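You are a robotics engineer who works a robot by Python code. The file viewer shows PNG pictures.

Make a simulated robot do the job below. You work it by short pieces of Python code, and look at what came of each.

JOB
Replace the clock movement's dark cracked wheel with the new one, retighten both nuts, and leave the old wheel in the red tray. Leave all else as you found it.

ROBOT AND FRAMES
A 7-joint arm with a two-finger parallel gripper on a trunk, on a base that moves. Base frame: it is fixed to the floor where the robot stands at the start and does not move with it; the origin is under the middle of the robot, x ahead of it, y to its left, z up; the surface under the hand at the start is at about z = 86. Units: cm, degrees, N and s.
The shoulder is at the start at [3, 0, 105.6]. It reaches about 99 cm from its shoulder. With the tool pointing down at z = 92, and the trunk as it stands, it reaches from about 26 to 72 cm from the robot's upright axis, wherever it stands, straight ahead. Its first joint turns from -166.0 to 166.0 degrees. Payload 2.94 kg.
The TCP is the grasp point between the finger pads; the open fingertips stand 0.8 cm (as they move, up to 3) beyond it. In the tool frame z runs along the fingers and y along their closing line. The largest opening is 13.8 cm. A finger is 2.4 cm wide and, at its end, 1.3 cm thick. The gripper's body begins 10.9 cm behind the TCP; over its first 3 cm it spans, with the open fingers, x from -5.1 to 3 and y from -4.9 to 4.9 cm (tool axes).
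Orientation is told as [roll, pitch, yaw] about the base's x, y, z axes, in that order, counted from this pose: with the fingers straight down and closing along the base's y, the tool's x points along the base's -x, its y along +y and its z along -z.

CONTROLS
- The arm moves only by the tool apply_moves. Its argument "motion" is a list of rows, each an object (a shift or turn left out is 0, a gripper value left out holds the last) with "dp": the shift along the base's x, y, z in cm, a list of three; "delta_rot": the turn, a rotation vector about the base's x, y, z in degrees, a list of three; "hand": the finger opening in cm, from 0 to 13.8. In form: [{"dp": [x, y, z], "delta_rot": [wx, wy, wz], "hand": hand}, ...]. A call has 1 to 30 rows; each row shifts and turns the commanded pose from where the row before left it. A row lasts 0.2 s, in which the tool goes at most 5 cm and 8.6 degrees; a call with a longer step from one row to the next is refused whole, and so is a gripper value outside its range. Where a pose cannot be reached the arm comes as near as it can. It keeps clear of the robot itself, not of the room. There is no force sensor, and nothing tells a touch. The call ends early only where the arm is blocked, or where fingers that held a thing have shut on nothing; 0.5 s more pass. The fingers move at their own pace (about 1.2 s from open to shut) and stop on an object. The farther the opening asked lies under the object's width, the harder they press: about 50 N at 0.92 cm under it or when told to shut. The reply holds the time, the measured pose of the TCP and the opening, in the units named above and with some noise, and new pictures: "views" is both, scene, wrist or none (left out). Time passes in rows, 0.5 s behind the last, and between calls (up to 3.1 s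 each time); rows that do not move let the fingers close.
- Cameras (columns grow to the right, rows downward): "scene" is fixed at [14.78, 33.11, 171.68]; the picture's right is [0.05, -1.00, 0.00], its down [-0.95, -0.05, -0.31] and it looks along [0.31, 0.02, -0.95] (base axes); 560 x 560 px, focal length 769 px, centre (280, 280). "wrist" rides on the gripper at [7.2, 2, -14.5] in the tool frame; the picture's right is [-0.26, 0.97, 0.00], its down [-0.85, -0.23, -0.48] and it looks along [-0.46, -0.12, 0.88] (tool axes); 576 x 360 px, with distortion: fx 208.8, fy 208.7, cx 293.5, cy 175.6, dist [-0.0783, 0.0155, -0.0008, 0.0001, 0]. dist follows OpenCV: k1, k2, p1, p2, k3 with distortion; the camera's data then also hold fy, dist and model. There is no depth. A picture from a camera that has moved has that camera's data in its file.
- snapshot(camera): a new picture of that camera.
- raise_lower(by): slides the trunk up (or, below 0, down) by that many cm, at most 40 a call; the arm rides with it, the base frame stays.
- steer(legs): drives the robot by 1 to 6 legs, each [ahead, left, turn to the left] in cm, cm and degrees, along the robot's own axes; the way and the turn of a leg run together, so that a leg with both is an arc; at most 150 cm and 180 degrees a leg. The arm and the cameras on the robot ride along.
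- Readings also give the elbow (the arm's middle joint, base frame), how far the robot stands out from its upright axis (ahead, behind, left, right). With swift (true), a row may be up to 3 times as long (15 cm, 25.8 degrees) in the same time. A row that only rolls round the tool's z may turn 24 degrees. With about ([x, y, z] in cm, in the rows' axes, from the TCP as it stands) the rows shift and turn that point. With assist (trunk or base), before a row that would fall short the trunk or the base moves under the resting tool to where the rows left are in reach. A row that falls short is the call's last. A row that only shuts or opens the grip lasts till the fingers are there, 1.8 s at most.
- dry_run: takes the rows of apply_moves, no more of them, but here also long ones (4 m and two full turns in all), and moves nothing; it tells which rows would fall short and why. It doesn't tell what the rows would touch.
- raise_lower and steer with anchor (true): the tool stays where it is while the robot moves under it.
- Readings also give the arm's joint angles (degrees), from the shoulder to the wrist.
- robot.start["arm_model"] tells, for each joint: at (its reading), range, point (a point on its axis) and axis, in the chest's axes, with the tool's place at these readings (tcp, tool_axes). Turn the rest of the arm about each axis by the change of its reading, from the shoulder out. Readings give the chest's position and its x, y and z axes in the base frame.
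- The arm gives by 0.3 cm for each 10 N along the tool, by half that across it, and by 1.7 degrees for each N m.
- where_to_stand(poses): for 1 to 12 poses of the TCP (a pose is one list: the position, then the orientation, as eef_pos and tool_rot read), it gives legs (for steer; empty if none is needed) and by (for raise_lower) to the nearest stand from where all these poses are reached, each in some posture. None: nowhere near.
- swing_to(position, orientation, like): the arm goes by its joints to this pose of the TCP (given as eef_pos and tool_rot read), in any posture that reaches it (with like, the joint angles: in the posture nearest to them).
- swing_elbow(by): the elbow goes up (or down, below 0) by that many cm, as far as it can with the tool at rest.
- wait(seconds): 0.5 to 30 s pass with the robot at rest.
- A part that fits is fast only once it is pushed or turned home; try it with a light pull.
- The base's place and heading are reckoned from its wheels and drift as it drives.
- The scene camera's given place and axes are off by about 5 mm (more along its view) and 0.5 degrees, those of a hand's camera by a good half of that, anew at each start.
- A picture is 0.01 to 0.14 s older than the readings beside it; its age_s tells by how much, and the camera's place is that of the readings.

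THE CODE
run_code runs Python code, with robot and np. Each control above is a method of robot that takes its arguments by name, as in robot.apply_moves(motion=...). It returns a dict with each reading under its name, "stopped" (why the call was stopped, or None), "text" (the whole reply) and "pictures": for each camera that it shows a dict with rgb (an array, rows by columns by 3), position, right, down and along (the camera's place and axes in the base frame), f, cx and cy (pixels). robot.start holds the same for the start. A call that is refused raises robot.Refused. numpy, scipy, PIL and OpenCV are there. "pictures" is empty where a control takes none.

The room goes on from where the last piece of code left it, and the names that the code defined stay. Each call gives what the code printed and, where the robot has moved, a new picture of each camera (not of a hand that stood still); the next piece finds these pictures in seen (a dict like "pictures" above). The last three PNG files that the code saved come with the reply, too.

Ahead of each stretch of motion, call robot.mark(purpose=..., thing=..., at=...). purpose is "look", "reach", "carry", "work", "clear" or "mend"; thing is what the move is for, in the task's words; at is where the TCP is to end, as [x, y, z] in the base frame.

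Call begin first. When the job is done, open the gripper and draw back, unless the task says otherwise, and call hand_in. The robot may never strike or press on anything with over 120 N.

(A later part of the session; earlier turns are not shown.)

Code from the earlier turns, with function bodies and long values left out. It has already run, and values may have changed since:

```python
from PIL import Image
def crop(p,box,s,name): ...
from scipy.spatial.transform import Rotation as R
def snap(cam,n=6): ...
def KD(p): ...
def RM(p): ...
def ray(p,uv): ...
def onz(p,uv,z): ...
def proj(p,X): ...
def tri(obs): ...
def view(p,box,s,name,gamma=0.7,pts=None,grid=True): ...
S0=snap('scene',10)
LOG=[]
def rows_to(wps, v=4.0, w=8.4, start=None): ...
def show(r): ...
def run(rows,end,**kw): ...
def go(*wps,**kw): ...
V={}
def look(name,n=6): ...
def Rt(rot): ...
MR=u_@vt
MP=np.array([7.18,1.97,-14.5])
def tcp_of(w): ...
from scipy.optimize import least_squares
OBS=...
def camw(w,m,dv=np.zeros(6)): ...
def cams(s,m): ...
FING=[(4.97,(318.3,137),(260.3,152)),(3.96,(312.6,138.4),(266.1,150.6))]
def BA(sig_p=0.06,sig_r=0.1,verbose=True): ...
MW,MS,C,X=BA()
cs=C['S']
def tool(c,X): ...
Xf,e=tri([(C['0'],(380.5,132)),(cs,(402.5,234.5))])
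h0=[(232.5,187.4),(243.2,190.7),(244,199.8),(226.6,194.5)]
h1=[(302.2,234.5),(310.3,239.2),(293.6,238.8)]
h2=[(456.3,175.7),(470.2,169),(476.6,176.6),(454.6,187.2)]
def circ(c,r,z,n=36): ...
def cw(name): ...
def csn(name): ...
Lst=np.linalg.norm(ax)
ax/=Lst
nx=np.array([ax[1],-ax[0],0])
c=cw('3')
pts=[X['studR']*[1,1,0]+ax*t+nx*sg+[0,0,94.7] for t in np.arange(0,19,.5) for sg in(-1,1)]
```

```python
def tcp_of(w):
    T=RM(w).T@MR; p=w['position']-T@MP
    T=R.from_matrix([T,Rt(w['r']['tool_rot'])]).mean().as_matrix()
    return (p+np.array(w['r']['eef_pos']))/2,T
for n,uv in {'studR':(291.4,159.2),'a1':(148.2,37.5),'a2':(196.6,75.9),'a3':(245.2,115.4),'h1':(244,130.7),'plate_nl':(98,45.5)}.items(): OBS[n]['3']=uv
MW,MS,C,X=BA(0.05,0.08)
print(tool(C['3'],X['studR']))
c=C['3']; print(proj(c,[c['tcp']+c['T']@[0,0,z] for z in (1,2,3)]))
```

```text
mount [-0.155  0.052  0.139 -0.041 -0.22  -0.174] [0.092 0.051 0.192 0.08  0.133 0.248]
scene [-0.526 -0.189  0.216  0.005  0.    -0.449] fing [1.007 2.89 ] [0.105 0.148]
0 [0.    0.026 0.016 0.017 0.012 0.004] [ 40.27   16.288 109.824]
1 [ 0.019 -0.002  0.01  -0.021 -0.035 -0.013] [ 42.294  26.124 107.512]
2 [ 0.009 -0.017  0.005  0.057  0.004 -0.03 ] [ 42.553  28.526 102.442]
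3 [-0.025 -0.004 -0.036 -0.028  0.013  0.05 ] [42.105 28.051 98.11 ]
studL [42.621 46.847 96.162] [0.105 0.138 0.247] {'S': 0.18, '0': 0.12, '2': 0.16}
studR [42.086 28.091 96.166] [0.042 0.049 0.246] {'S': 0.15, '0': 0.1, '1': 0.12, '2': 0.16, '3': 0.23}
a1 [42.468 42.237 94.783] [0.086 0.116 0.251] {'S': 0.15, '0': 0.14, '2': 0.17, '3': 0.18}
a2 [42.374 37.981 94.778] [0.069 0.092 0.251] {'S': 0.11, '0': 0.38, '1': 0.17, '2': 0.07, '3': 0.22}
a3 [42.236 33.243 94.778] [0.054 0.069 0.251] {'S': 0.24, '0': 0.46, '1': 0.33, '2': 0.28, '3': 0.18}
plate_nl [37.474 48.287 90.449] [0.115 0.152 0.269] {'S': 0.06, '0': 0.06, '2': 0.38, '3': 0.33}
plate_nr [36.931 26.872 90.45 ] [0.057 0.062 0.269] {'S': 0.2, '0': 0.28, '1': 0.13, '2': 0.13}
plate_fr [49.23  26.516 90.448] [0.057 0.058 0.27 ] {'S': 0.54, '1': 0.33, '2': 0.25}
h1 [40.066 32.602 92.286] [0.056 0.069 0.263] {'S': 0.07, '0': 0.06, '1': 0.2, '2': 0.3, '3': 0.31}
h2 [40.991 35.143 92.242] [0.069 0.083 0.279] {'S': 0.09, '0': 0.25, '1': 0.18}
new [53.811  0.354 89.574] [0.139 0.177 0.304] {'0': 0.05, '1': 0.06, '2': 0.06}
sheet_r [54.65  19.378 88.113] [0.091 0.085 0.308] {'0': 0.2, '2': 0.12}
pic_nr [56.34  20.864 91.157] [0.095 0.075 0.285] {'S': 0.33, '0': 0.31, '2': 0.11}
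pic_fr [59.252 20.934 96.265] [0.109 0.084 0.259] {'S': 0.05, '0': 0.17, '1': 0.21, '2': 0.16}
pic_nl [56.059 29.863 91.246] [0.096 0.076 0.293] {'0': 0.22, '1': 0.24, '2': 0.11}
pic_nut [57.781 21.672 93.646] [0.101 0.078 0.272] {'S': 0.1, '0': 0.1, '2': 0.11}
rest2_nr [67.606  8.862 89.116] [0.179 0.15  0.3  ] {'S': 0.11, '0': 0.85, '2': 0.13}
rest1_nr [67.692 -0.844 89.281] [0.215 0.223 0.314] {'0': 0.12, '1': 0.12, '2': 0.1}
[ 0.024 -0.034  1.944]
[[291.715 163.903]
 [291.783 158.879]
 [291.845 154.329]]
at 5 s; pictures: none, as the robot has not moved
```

```python
robot.mark(purpose='work',thing='right nut (unscrew)',at=[42.1,28.1,98.0])
go(([42.15,28.06,97.95],None,4.0),(None,None,1.9),(None,-105,None,10),(None,-35,None,18))
w,s=look('4');c=cw('4');print(c['tcp'])
view(c,(235,105,355,215),9,'a.png',pts=np.r_[circ(X['studR'],1.35,96.17),[X['studR']]])
view(csn('4'),(135,185,385,345),5,'b.png',pts=[X[k] for k in('studL','a1','a2','plate_nl','plate_nr')])
```

```text
t 7.9 pos [42.07, 28.15, 97.98] rot [-0.1, 0.1, -34.8] w 2.66 cmd [42.15 28.06 97.95] -35 J [-31.6, 20.1, 5.1, 97.2, -1.9, 63.0, 72.0] stop None
[42.067 28.137 97.95 ]
at 8 s; pictures: scene, wrist, a.png, b.png
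```

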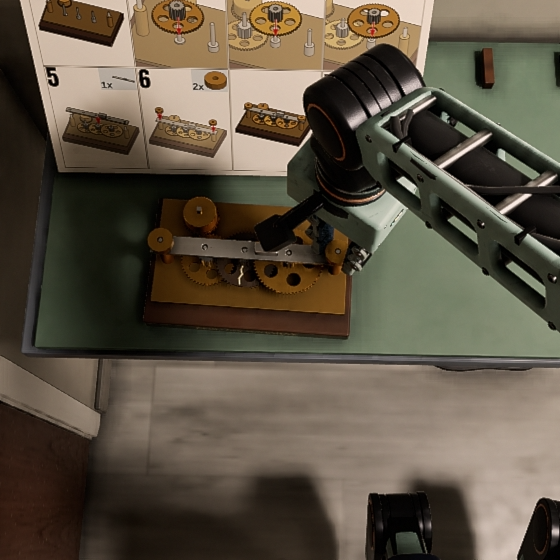

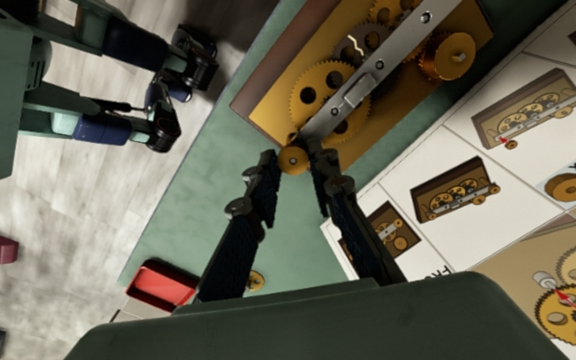

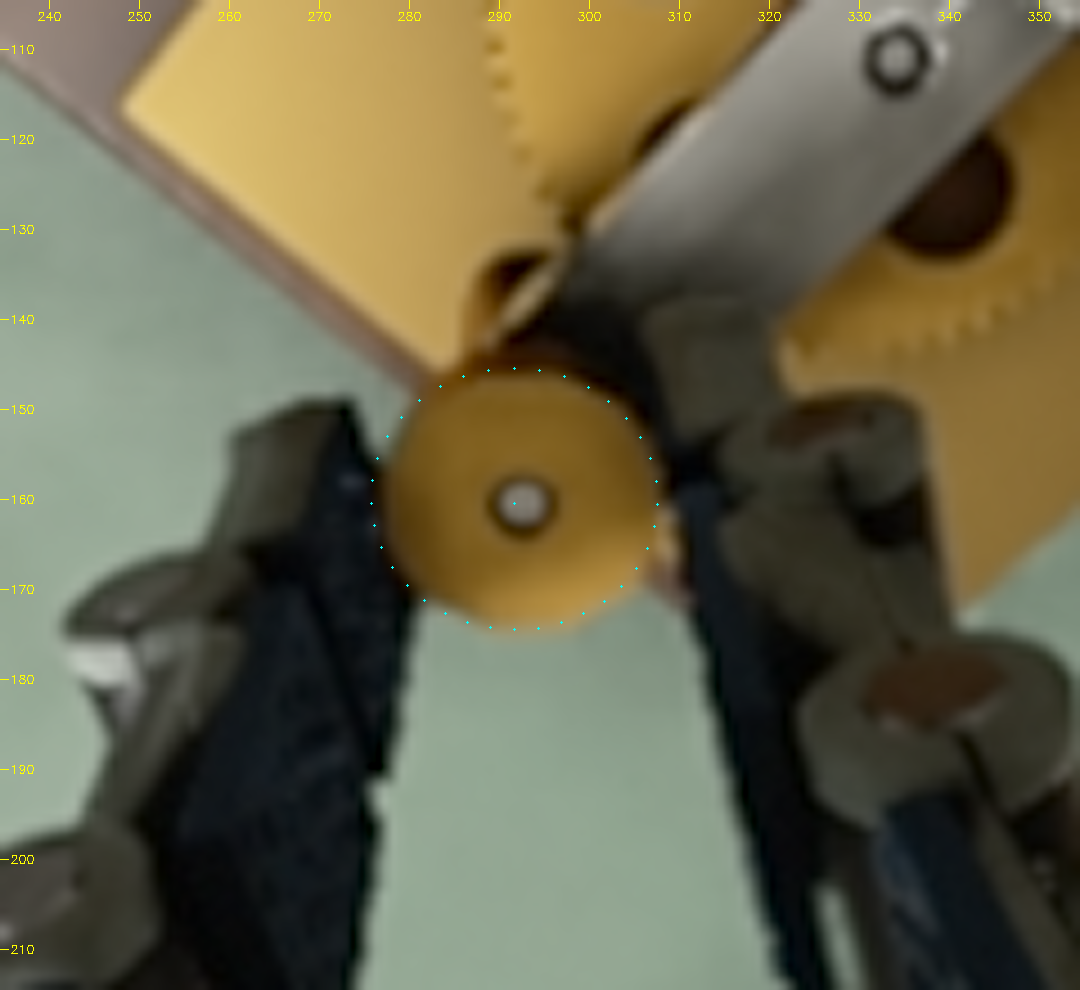

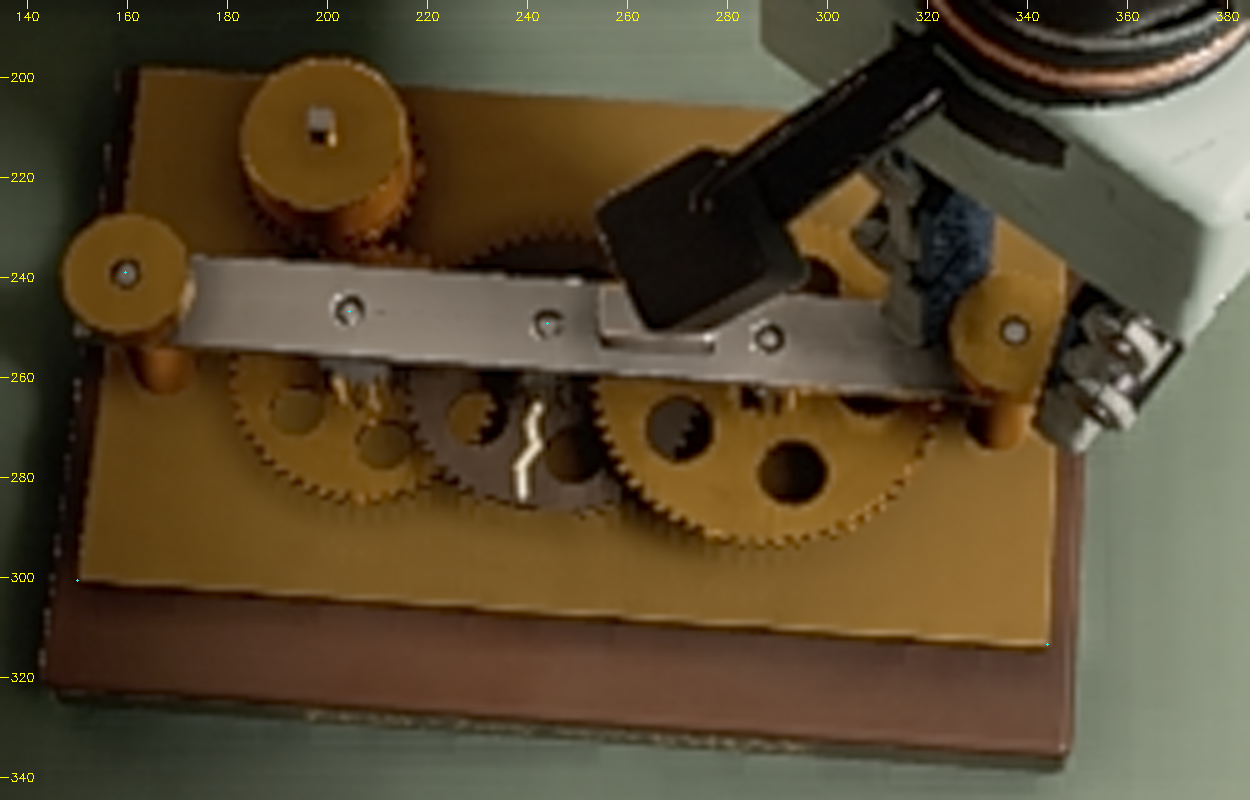

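```python
go((None,75,None),([42.13,28.06,98.1],80,None),(None,190,None))
w,s=look('5');c=cw('5');print(c['tcp'])
view(c,(235,105,355,215),9,'a.png',pts=np.r_[circ(X['studR'],1.35,96.17),[X['studR']]])
view(csn('5'),(285,205,385,295),10,'b.png',pts=np.r_[circ(X['studR'],1.35,96.17),[X['studR']]])
view(cw('4'),(225,0,505,170),5,'c.png')
```

```text
t 10.4 pos [42.16, 28.1, 98.05] rot [0.2, 0.0, -170.0] w 2.66 cmd [42.13 28.06 98.1 ] 190 J [-0.4, 26.1, 46.4, 97.2, -20.6, 65.8, -137.5] stop None
[42.231 28.079 97.999]
at 10 s; pictures: scene, wrist, a.png, b.png, c.png
```

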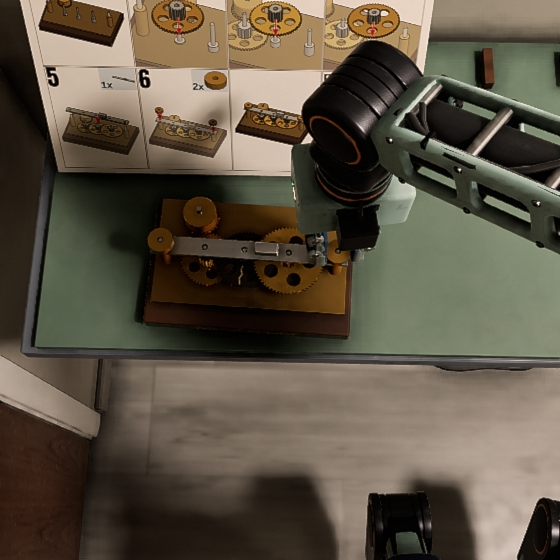

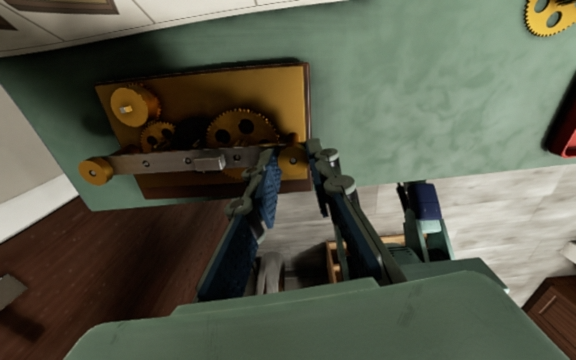

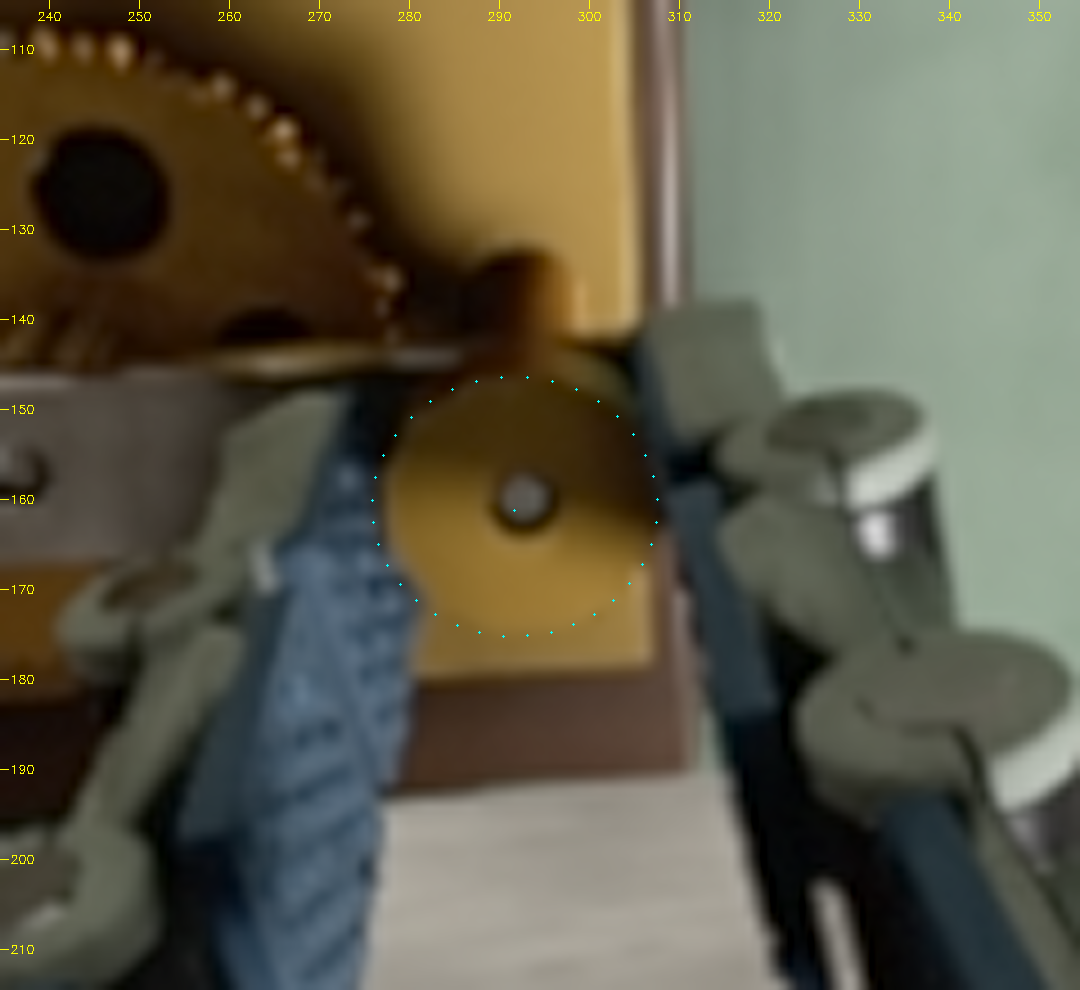

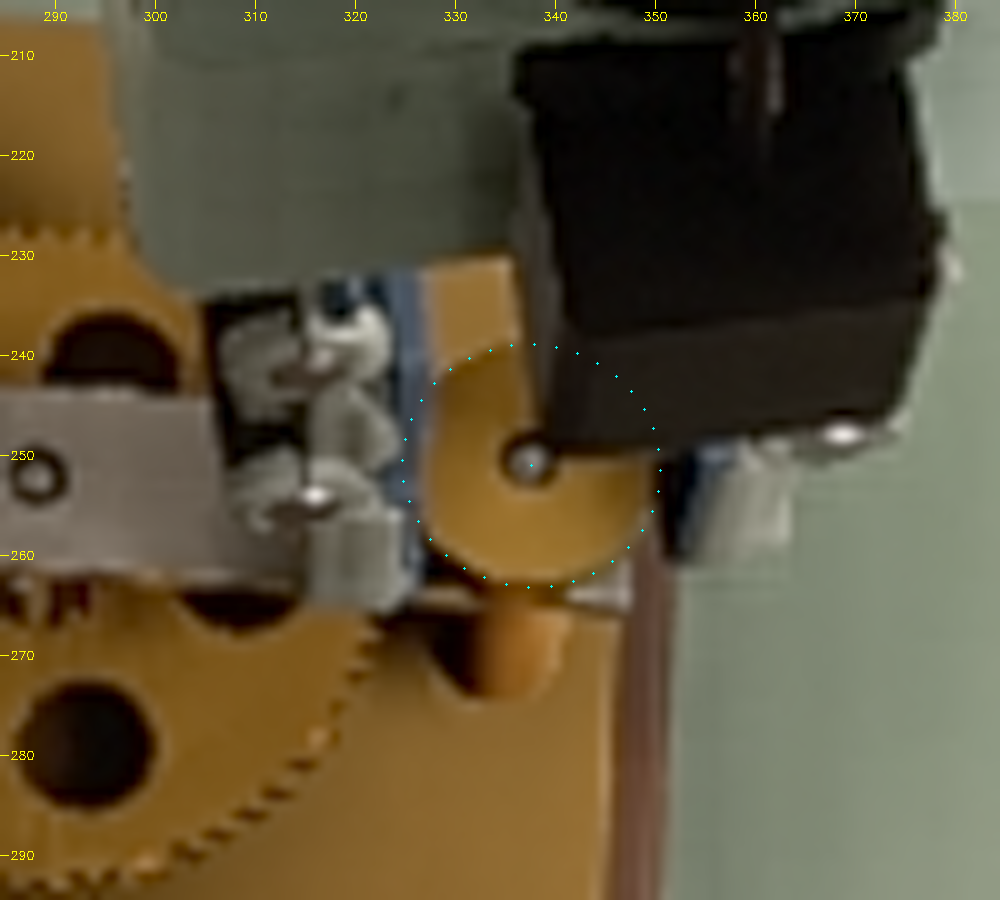

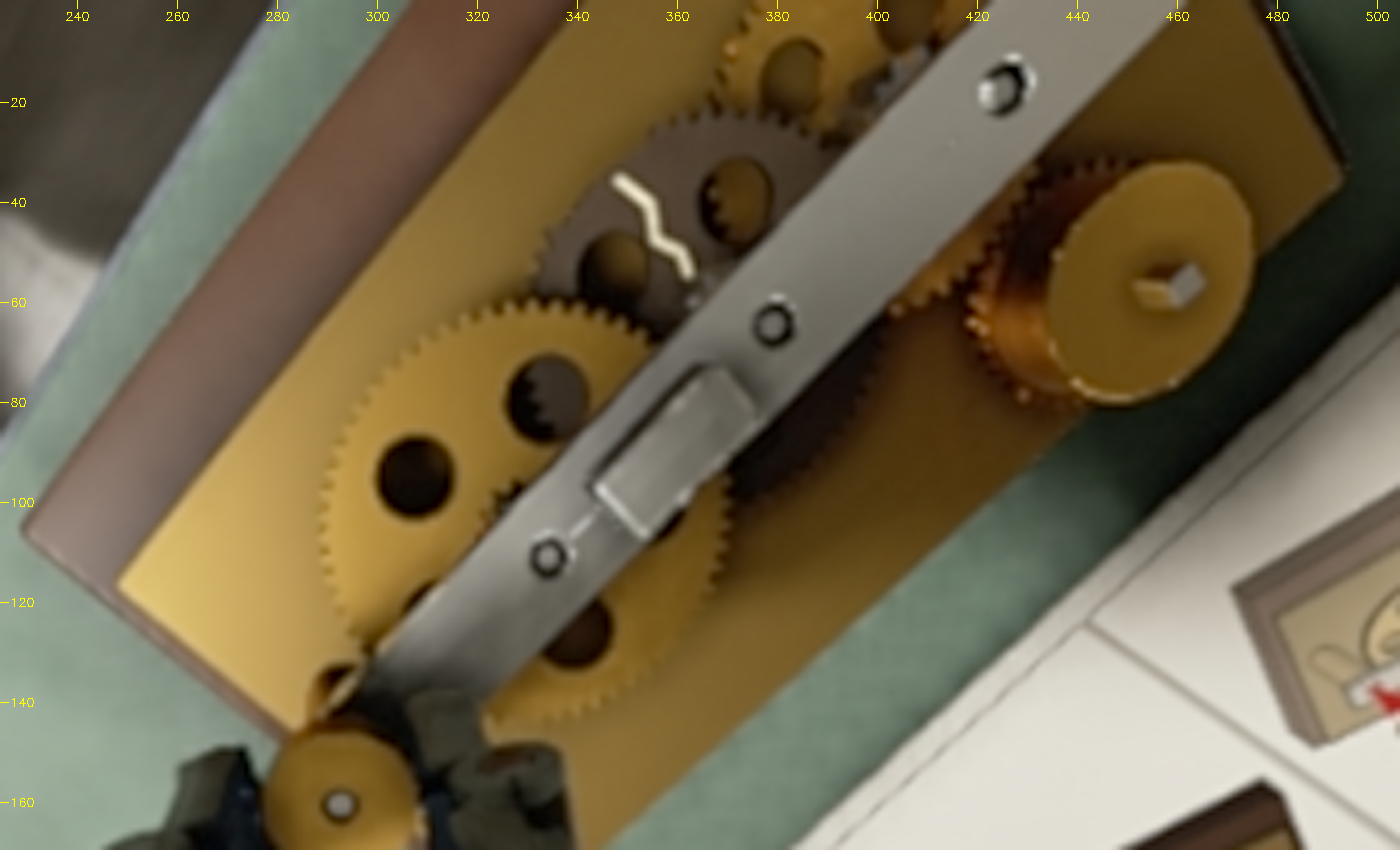

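```python
print(LOG[-1][1]['text'])
go(([42.11,28.07,98.35],235,None))
w,s=look('6');c=cw('6');print(c['tcp'])
def side(ps,box,s,name,gamma=.6):
    ims=[]
    for p in ps:
        view(p,box,s,'/tmp/t_.bmp',gamma); ims.append(np.array(Image.open('/tmp/t_.bmp')))
    Image.fromarray(np.hstack(ims)).save(name)
side([V[k][0] for k in '456'],(270,128,316,184),11,'a.png')
side([V[k][1] for k in '0456'],(318,230,358,280),9,'b.png')
view(cw('5'),(70,50,330,210),5,'c.png')
```

```text
clock: 10.4
eef_pos: [42.16, 28.1, 98.05]
tool_rot: [0.2, 0.0, -170.0]
width: 2.66
joint angles: [-0.4, 26.1, 46.4, 97.2, -20.6, 65.8, -137.5]
elbow: [21.05, 2.68, 136.84]
joints allow a turn about the tool's z of: [330.0, -70.0]
trunk travel left (down, up): [-27.6, 17.8]
robot x, y, heading: [0.21, -0.12, 0.1]
stands out: [52.0, 28.3, 33.3, 28.3]
chest position: [0.05, 0.06, 105.51]
chest axes: [[1.0, -0.0001, -0.0002], [0.0001, 1.0, 0.0001], [0.0002, -0.0001, 1.0]]
t 12.0 pos [42.11, 28.13, 98.02] rot [0.3, -0.2, -125.1] w 2.66 cmd [42.11 28.07 98.35] 235 J [10.5, 34.0, 64.8, 97.2, -32.9, 70.4, -172.6] stop None
[42.133 28.131 98.026]
at 12 s; pictures: scene, wrist, a.png, b.png, c.png
```

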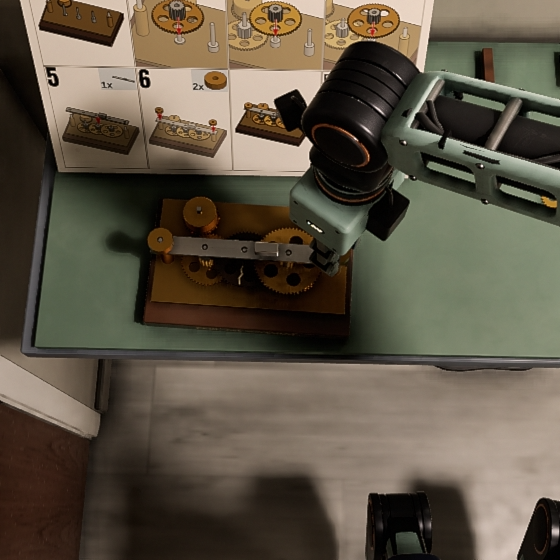

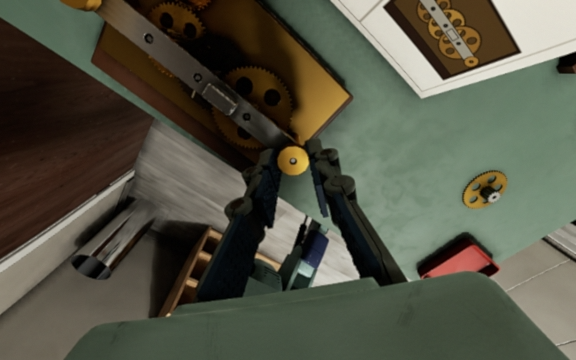

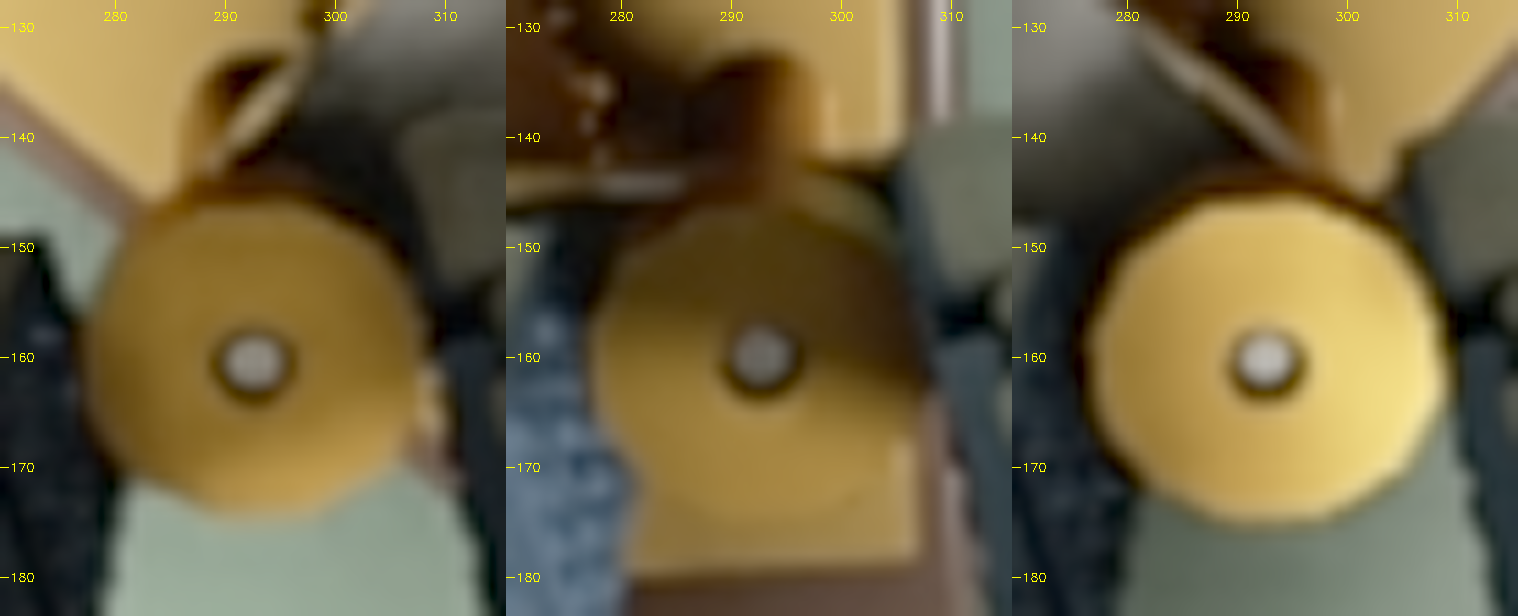

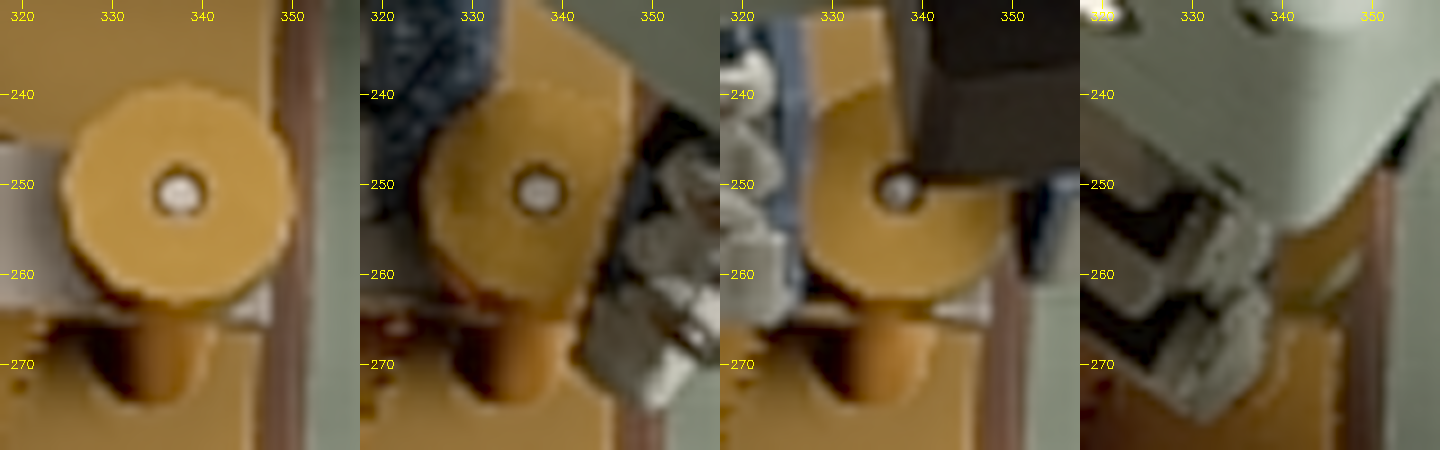

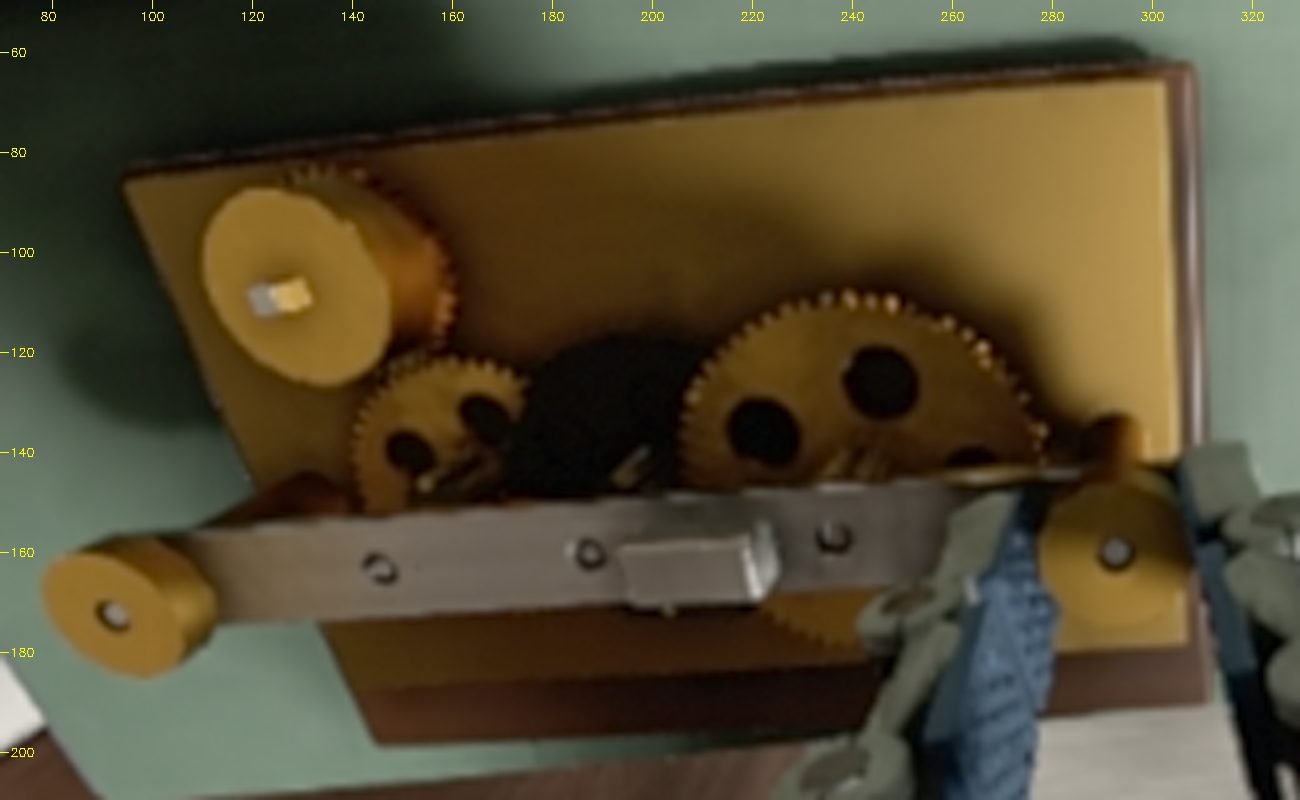

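```python
NR=np.array([42.11,28.08])
go(([*NR,98.05],None,None),(None,None,3.7),(None,-135,None,23.5))
r=go((None,None,1.9),([*NR,98.35],-127,None),(None,45,None))
w,s=look('7');c=cw('7');print(c['tcp'])
side([V[k][0] for k in '467'],(270,128,316,184),11,'a.png')
```

```text
t 16.2 pos [42.11, 28.03, 98.03] rot [0.0, 0.1, -135.0] w 3.7 cmd [42.11 28.08 98.05] -135 J [-40.7, 20.0, -6.3, 97.5, 2.4, 62.6, 168.8] stop None
t 19.1 pos [42.05, 27.98, 98.06] rot [-0.1, 0.4, 45.3] w 2.59 cmd [42.11 28.08 98.35] 45 J [-15.4, 21.6, 25.6, 97.1, -10.4, 64.0, -1.2] stop None
[42.101 27.988 98.044]
at 19 s; pictures: scene, wrist, a.png
```

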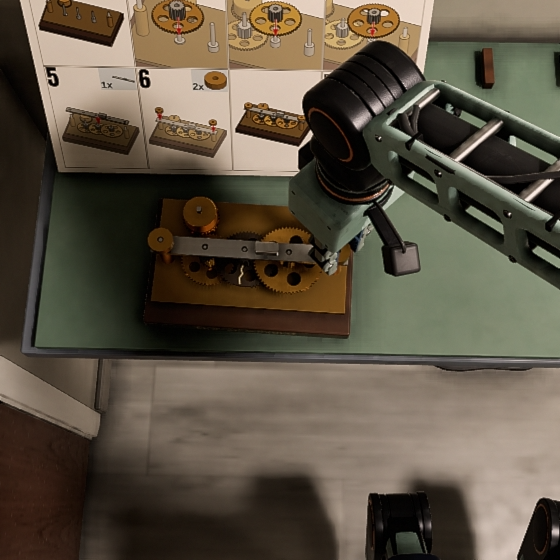

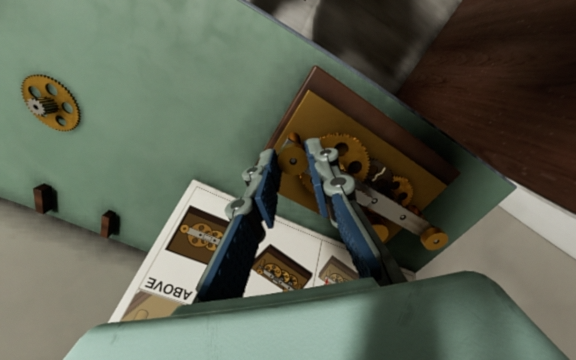

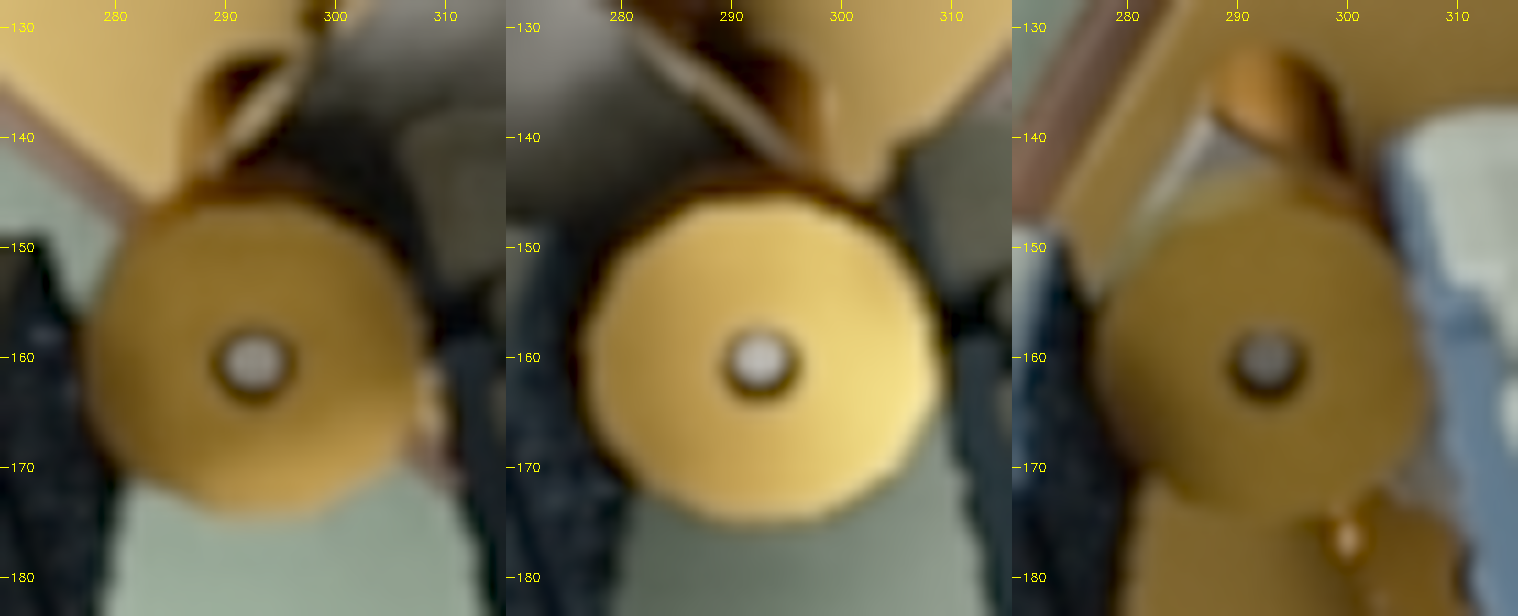

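```python
r=go((None,225,None,23))
w,s=look('8');c=cw('8');print(c['tcp'])
side([V[k][0] for k in '368'],(270,128,316,184),11,'a.png')
```

```text
t 21.1 pos [42.17, 28.12, 98.23] rot [0.0, -0.1, -135.0] w 2.59 cmd [42.11 28.08 98.35] 225 J [10.0, 33.0, 63.3, 97.1, -31.4, 69.7, -164.1] stop None
[42.219 28.076 98.141]
at 21 s; pictures: scene, wrist, a.png
```

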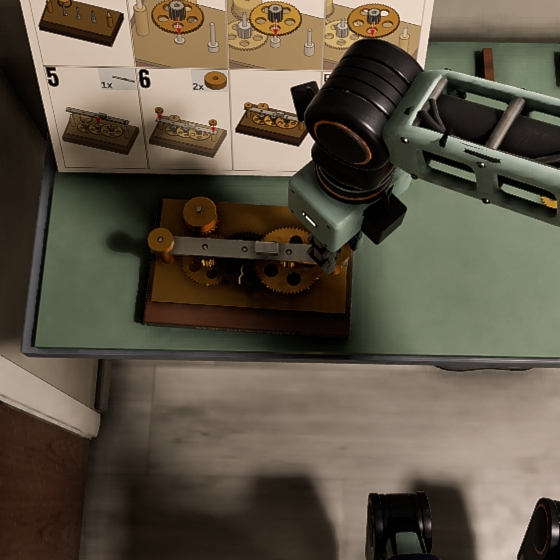

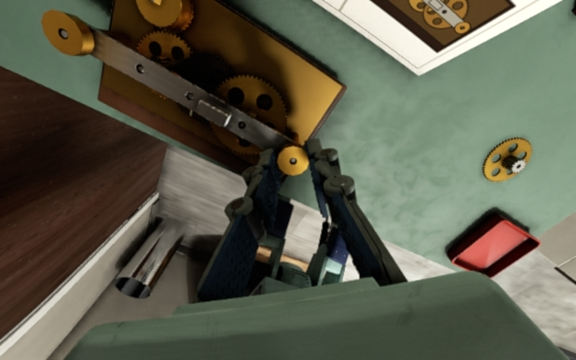

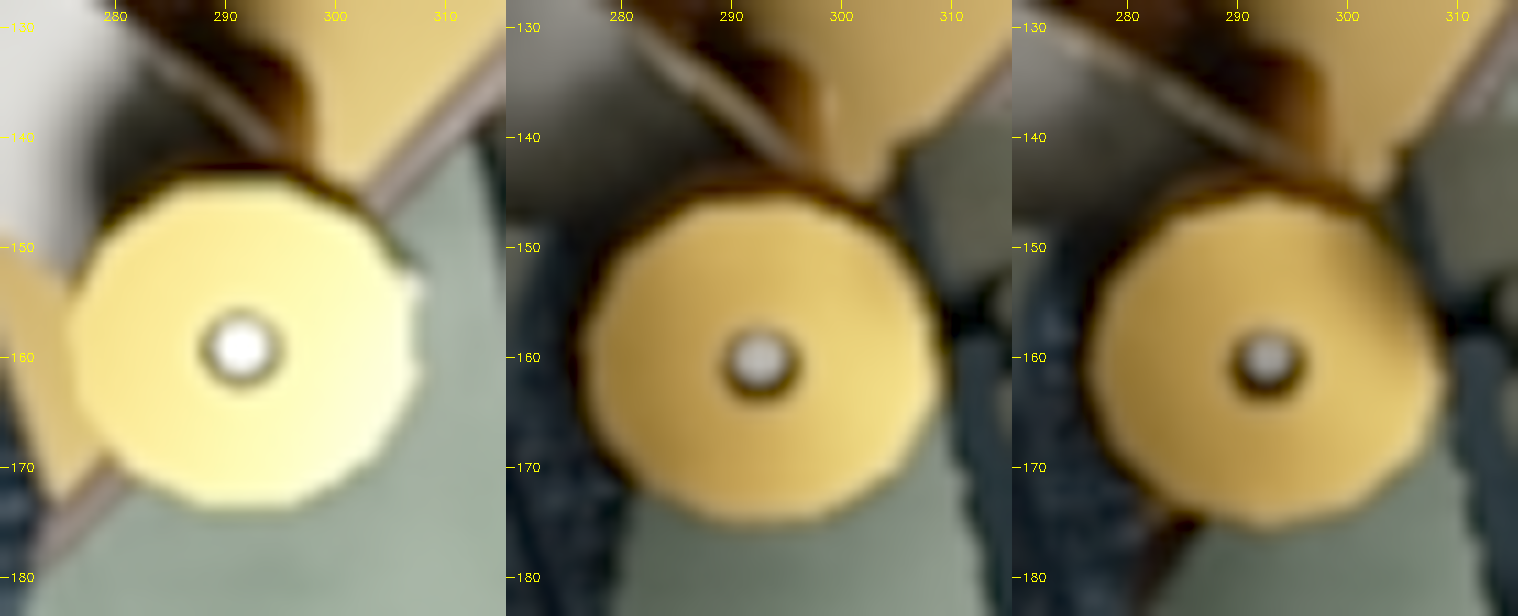

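```python
def zmeas(name):
    look(name,4); c=cw(name); print('  tcp',c['tcp']); return c['tcp'][2]
go(([*NR,98.12],None,None),(None,None,3.7),(None,-135,None,23.5))
r=go((None,None,1.9),([*NR,98.5],-127,None),(None,45,None))
z=zmeas('9'); last='9'
if z<98.36:
    r=go((None,225,None,23)); z=zmeas('10'); last='10'
side([V[k][0] for k in ('8','9',last)],(270,128,316,184),11,'a.png')
```

```text
t 25.4 pos [42.15, 28.11, 98.02] rot [-0.2, 0.0, -135.1] w 3.71 cmd [42.11 28.08 98.12] -135 J [-39.3, 20.0, -4.7, 97.4, 2.0, 62.7, 169.0] stop None
t 28.2 pos [42.15, 28.01, 98.07] rot [0.1, 0.3, 45.0] w 2.61 cmd [42.11 28.08 98.5 ] 45 J [-16.2, 21.5, 24.6, 97.2, -9.7, 63.7, -1.4] stop None
  tcp [42.169 28.022 98.095]
t 30.3 pos [42.12, 28.0, 98.12] rot [0.2, 0.1, -134.7] w 2.61 cmd [42.11 28.08 98.5 ] 225 J [9.7, 32.5, 62.5, 97.5, -30.8, 69.2, -164.7] stop None
  tcp [42.143 28.    98.134]
at 30 s; pictures: scene, wrist, a.png
```

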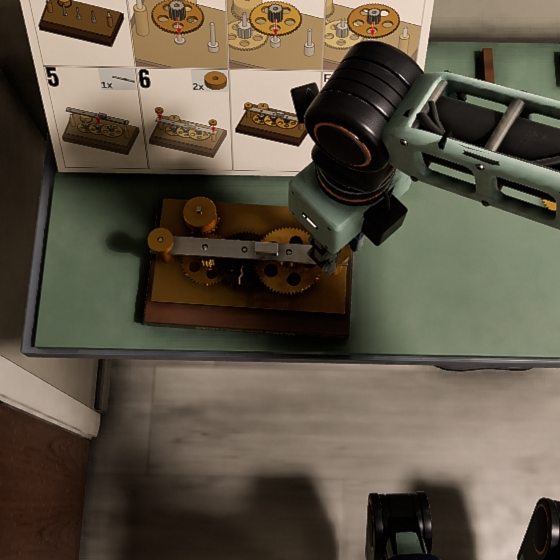

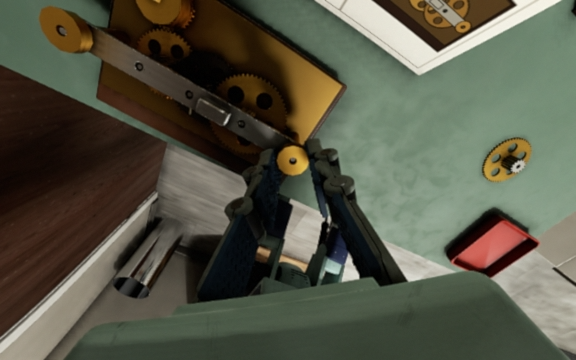

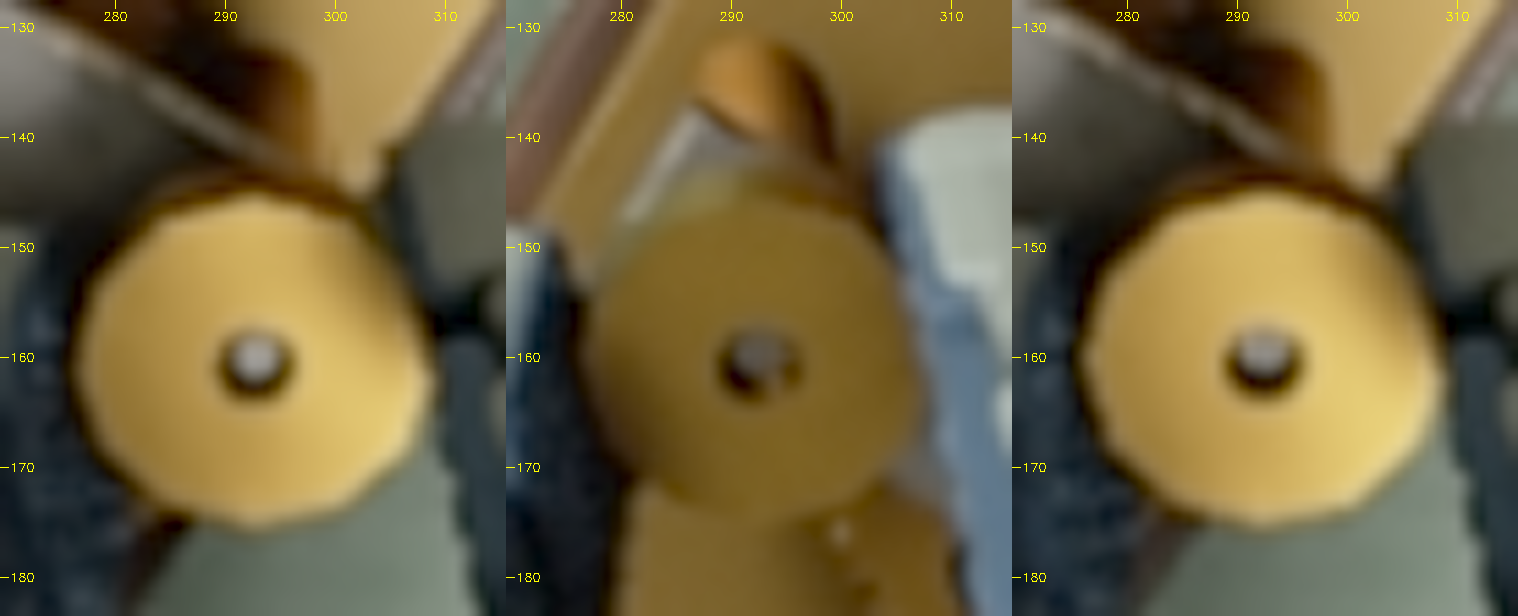

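```python
go(([*NR,98.18],None,None),(None,None,3.7),(None,-135,None,23.5))
r=go((None,None,1.9),([*NR,98.55],-127,None),(None,45,None))
z=zmeas('11'); last='11'
if z<98.42:
    r=go((None,225,None,23)); z=zmeas('12'); last='12'
side([V[k][0] for k in ('10','11',last)],(270,128,316,184),11,'a.png')
```

```text
t 34.4 pos [42.0, 28.13, 98.04] rot [-0.1, 0.0, -135.0] w 3.68 cmd [42.11 28.08 98.18] -135 J [-41.9, 20.1, -7.9, 97.3, 3.3, 62.9, 168.0] stop None
t 37.3 pos [42.17, 27.98, 98.25] rot [0.2, 0.2, 45.2] w 2.59 cmd [42.11 28.08 98.55] 45 J [-16.8, 21.3, 23.6, 97.0, -9.1, 63.8, -2.2] stop None
  tcp [42.177 27.964 98.157]
t 39.4 pos [42.16, 28.11, 98.25] rot [0.1, 0.3, -134.8] w 2.59 cmd [42.11 28.08 98.55] 225 J [9.2, 31.4, 61.1, 97.6, -29.4, 68.4, -165.7] stop None
  tcp [42.153 28.166 98.234]
at 39 s; pictures: scene, wrist, a.png
```

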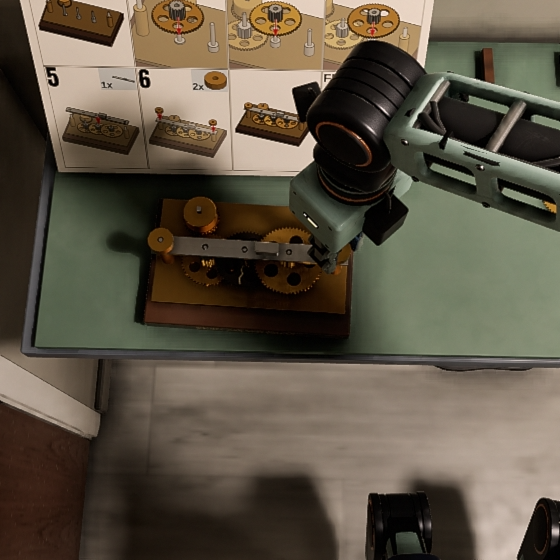

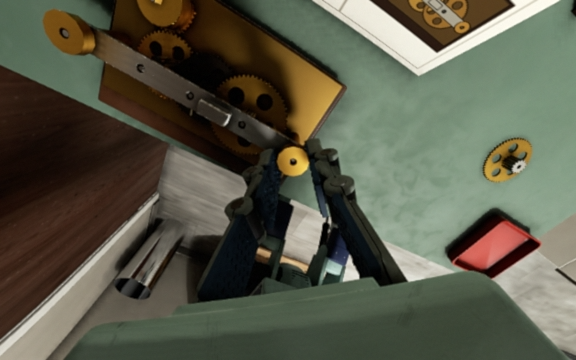

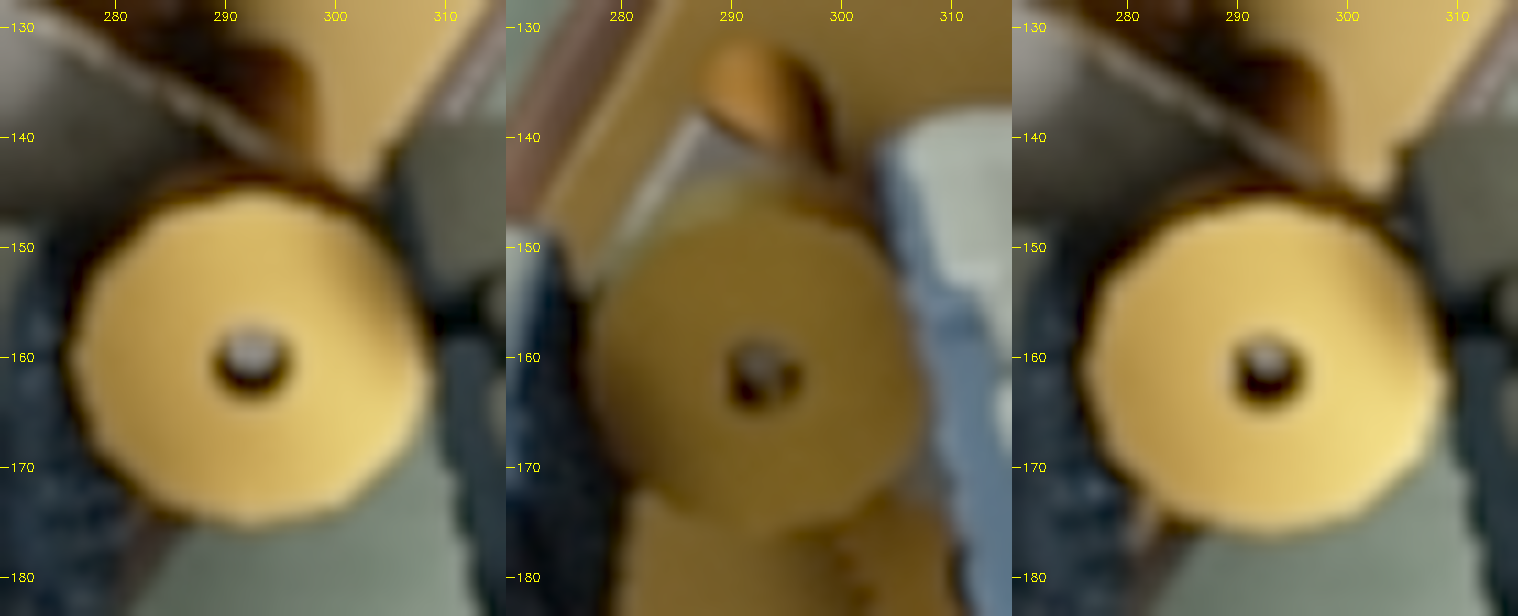

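```python
go(([*NR,98.3],None,None),(None,None,3.7),(None,-135,None,23.5))
z=zmeas('13')
r=go((None,None,1.9),([*NR,98.7],-127,None),(None,225,None,23.5))
z=zmeas('14')
side([V[k][0] for k in ('12','13','14')],(270,128,316,184),11,'a.png')
```

```text
t 43.7 pos [42.27, 28.14, 98.28] rot [0.0, 0.0, -135.3] w 3.72 cmd [42.11 28.08 98.3 ] -135 J [-42.5, 20.1, -8.5, 96.9, 3.3, 63.3, 168.3] stop None
  tcp [42.22  28.125 98.273]
t 48.2 pos [41.97, 28.25, 98.8] rot [-0.1, 0.0, -134.7] w 2.61 cmd [42.11 28.08 98.7 ] 225 J [8.6, 31.2, 60.6, 96.8, -28.9, 69.1, -166.2] stop None
  tcp [42.085 28.279 98.708]
at 48 s; pictures: scene, wrist, a.png
```

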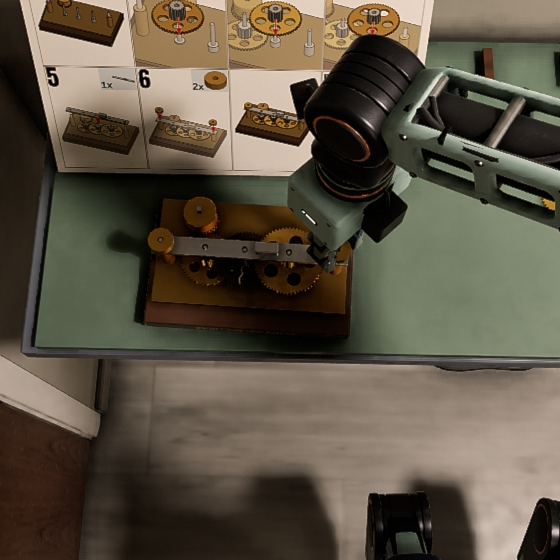

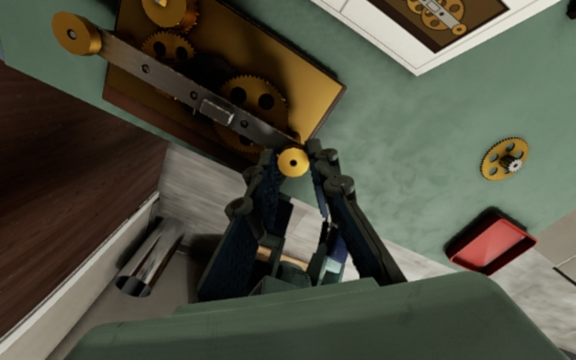

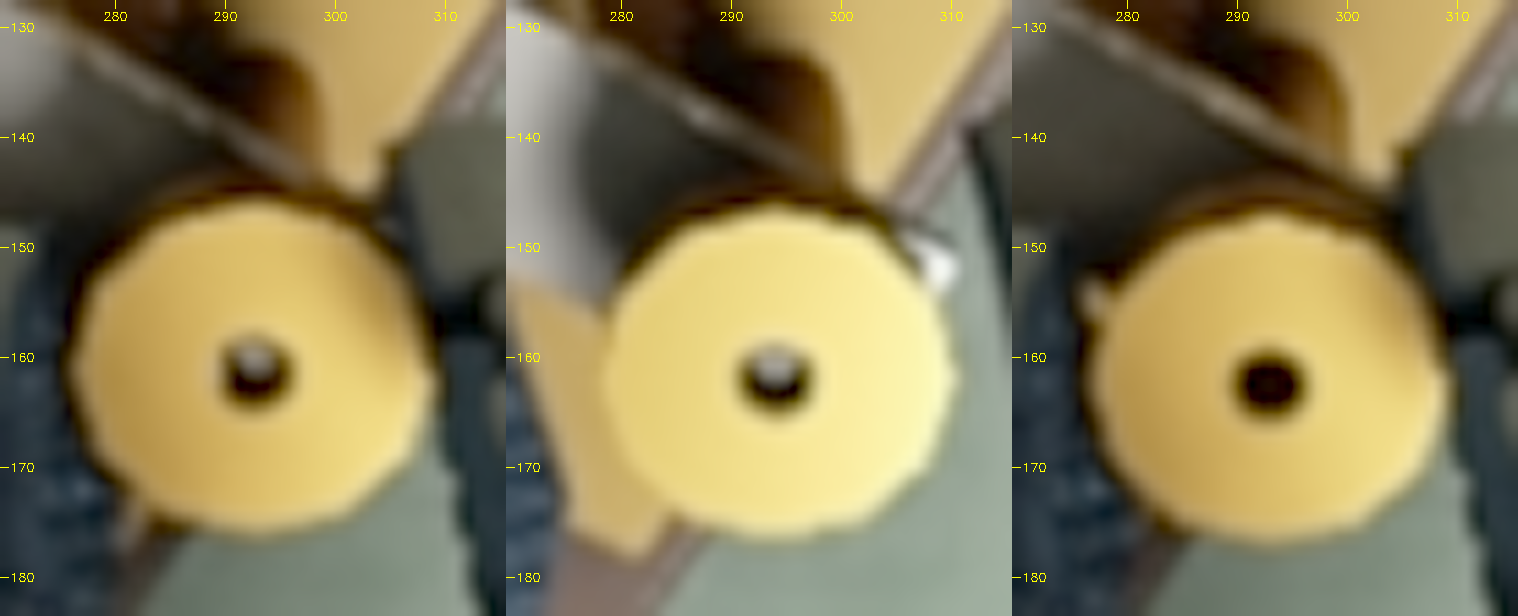

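```python
robot.mark(purpose='carry',thing='right nut',at=[40,19.5,90.4])
go(([*NR,100.5],225,None,1.2),([40.5,21.5,99.5],140,None),([40,19.5,92],60,None))
w,s=look('15');c=cw('15');print(c['tcp'])
view(cw('7'),(255,55,475,260),6,'a.png')
view(cw('13'),(35,0,355,190),4,'b.png')
view(cw('7'),(10,60,210,245),6,'c.png')
```

```text
t 53.1 pos [39.84, 19.54, 92.26] rot [-0.2, -0.1, 60.1] w 2.61 cmd [40.  19.5 92. ] 60 J [-3.4, 17.2, 28.4, 115.0, -10.6, 50.2, -22.6] stop None
[39.914 19.582 92.144]
at 53 s; pictures: scene, wrist, a.png, b.png, c.png
```

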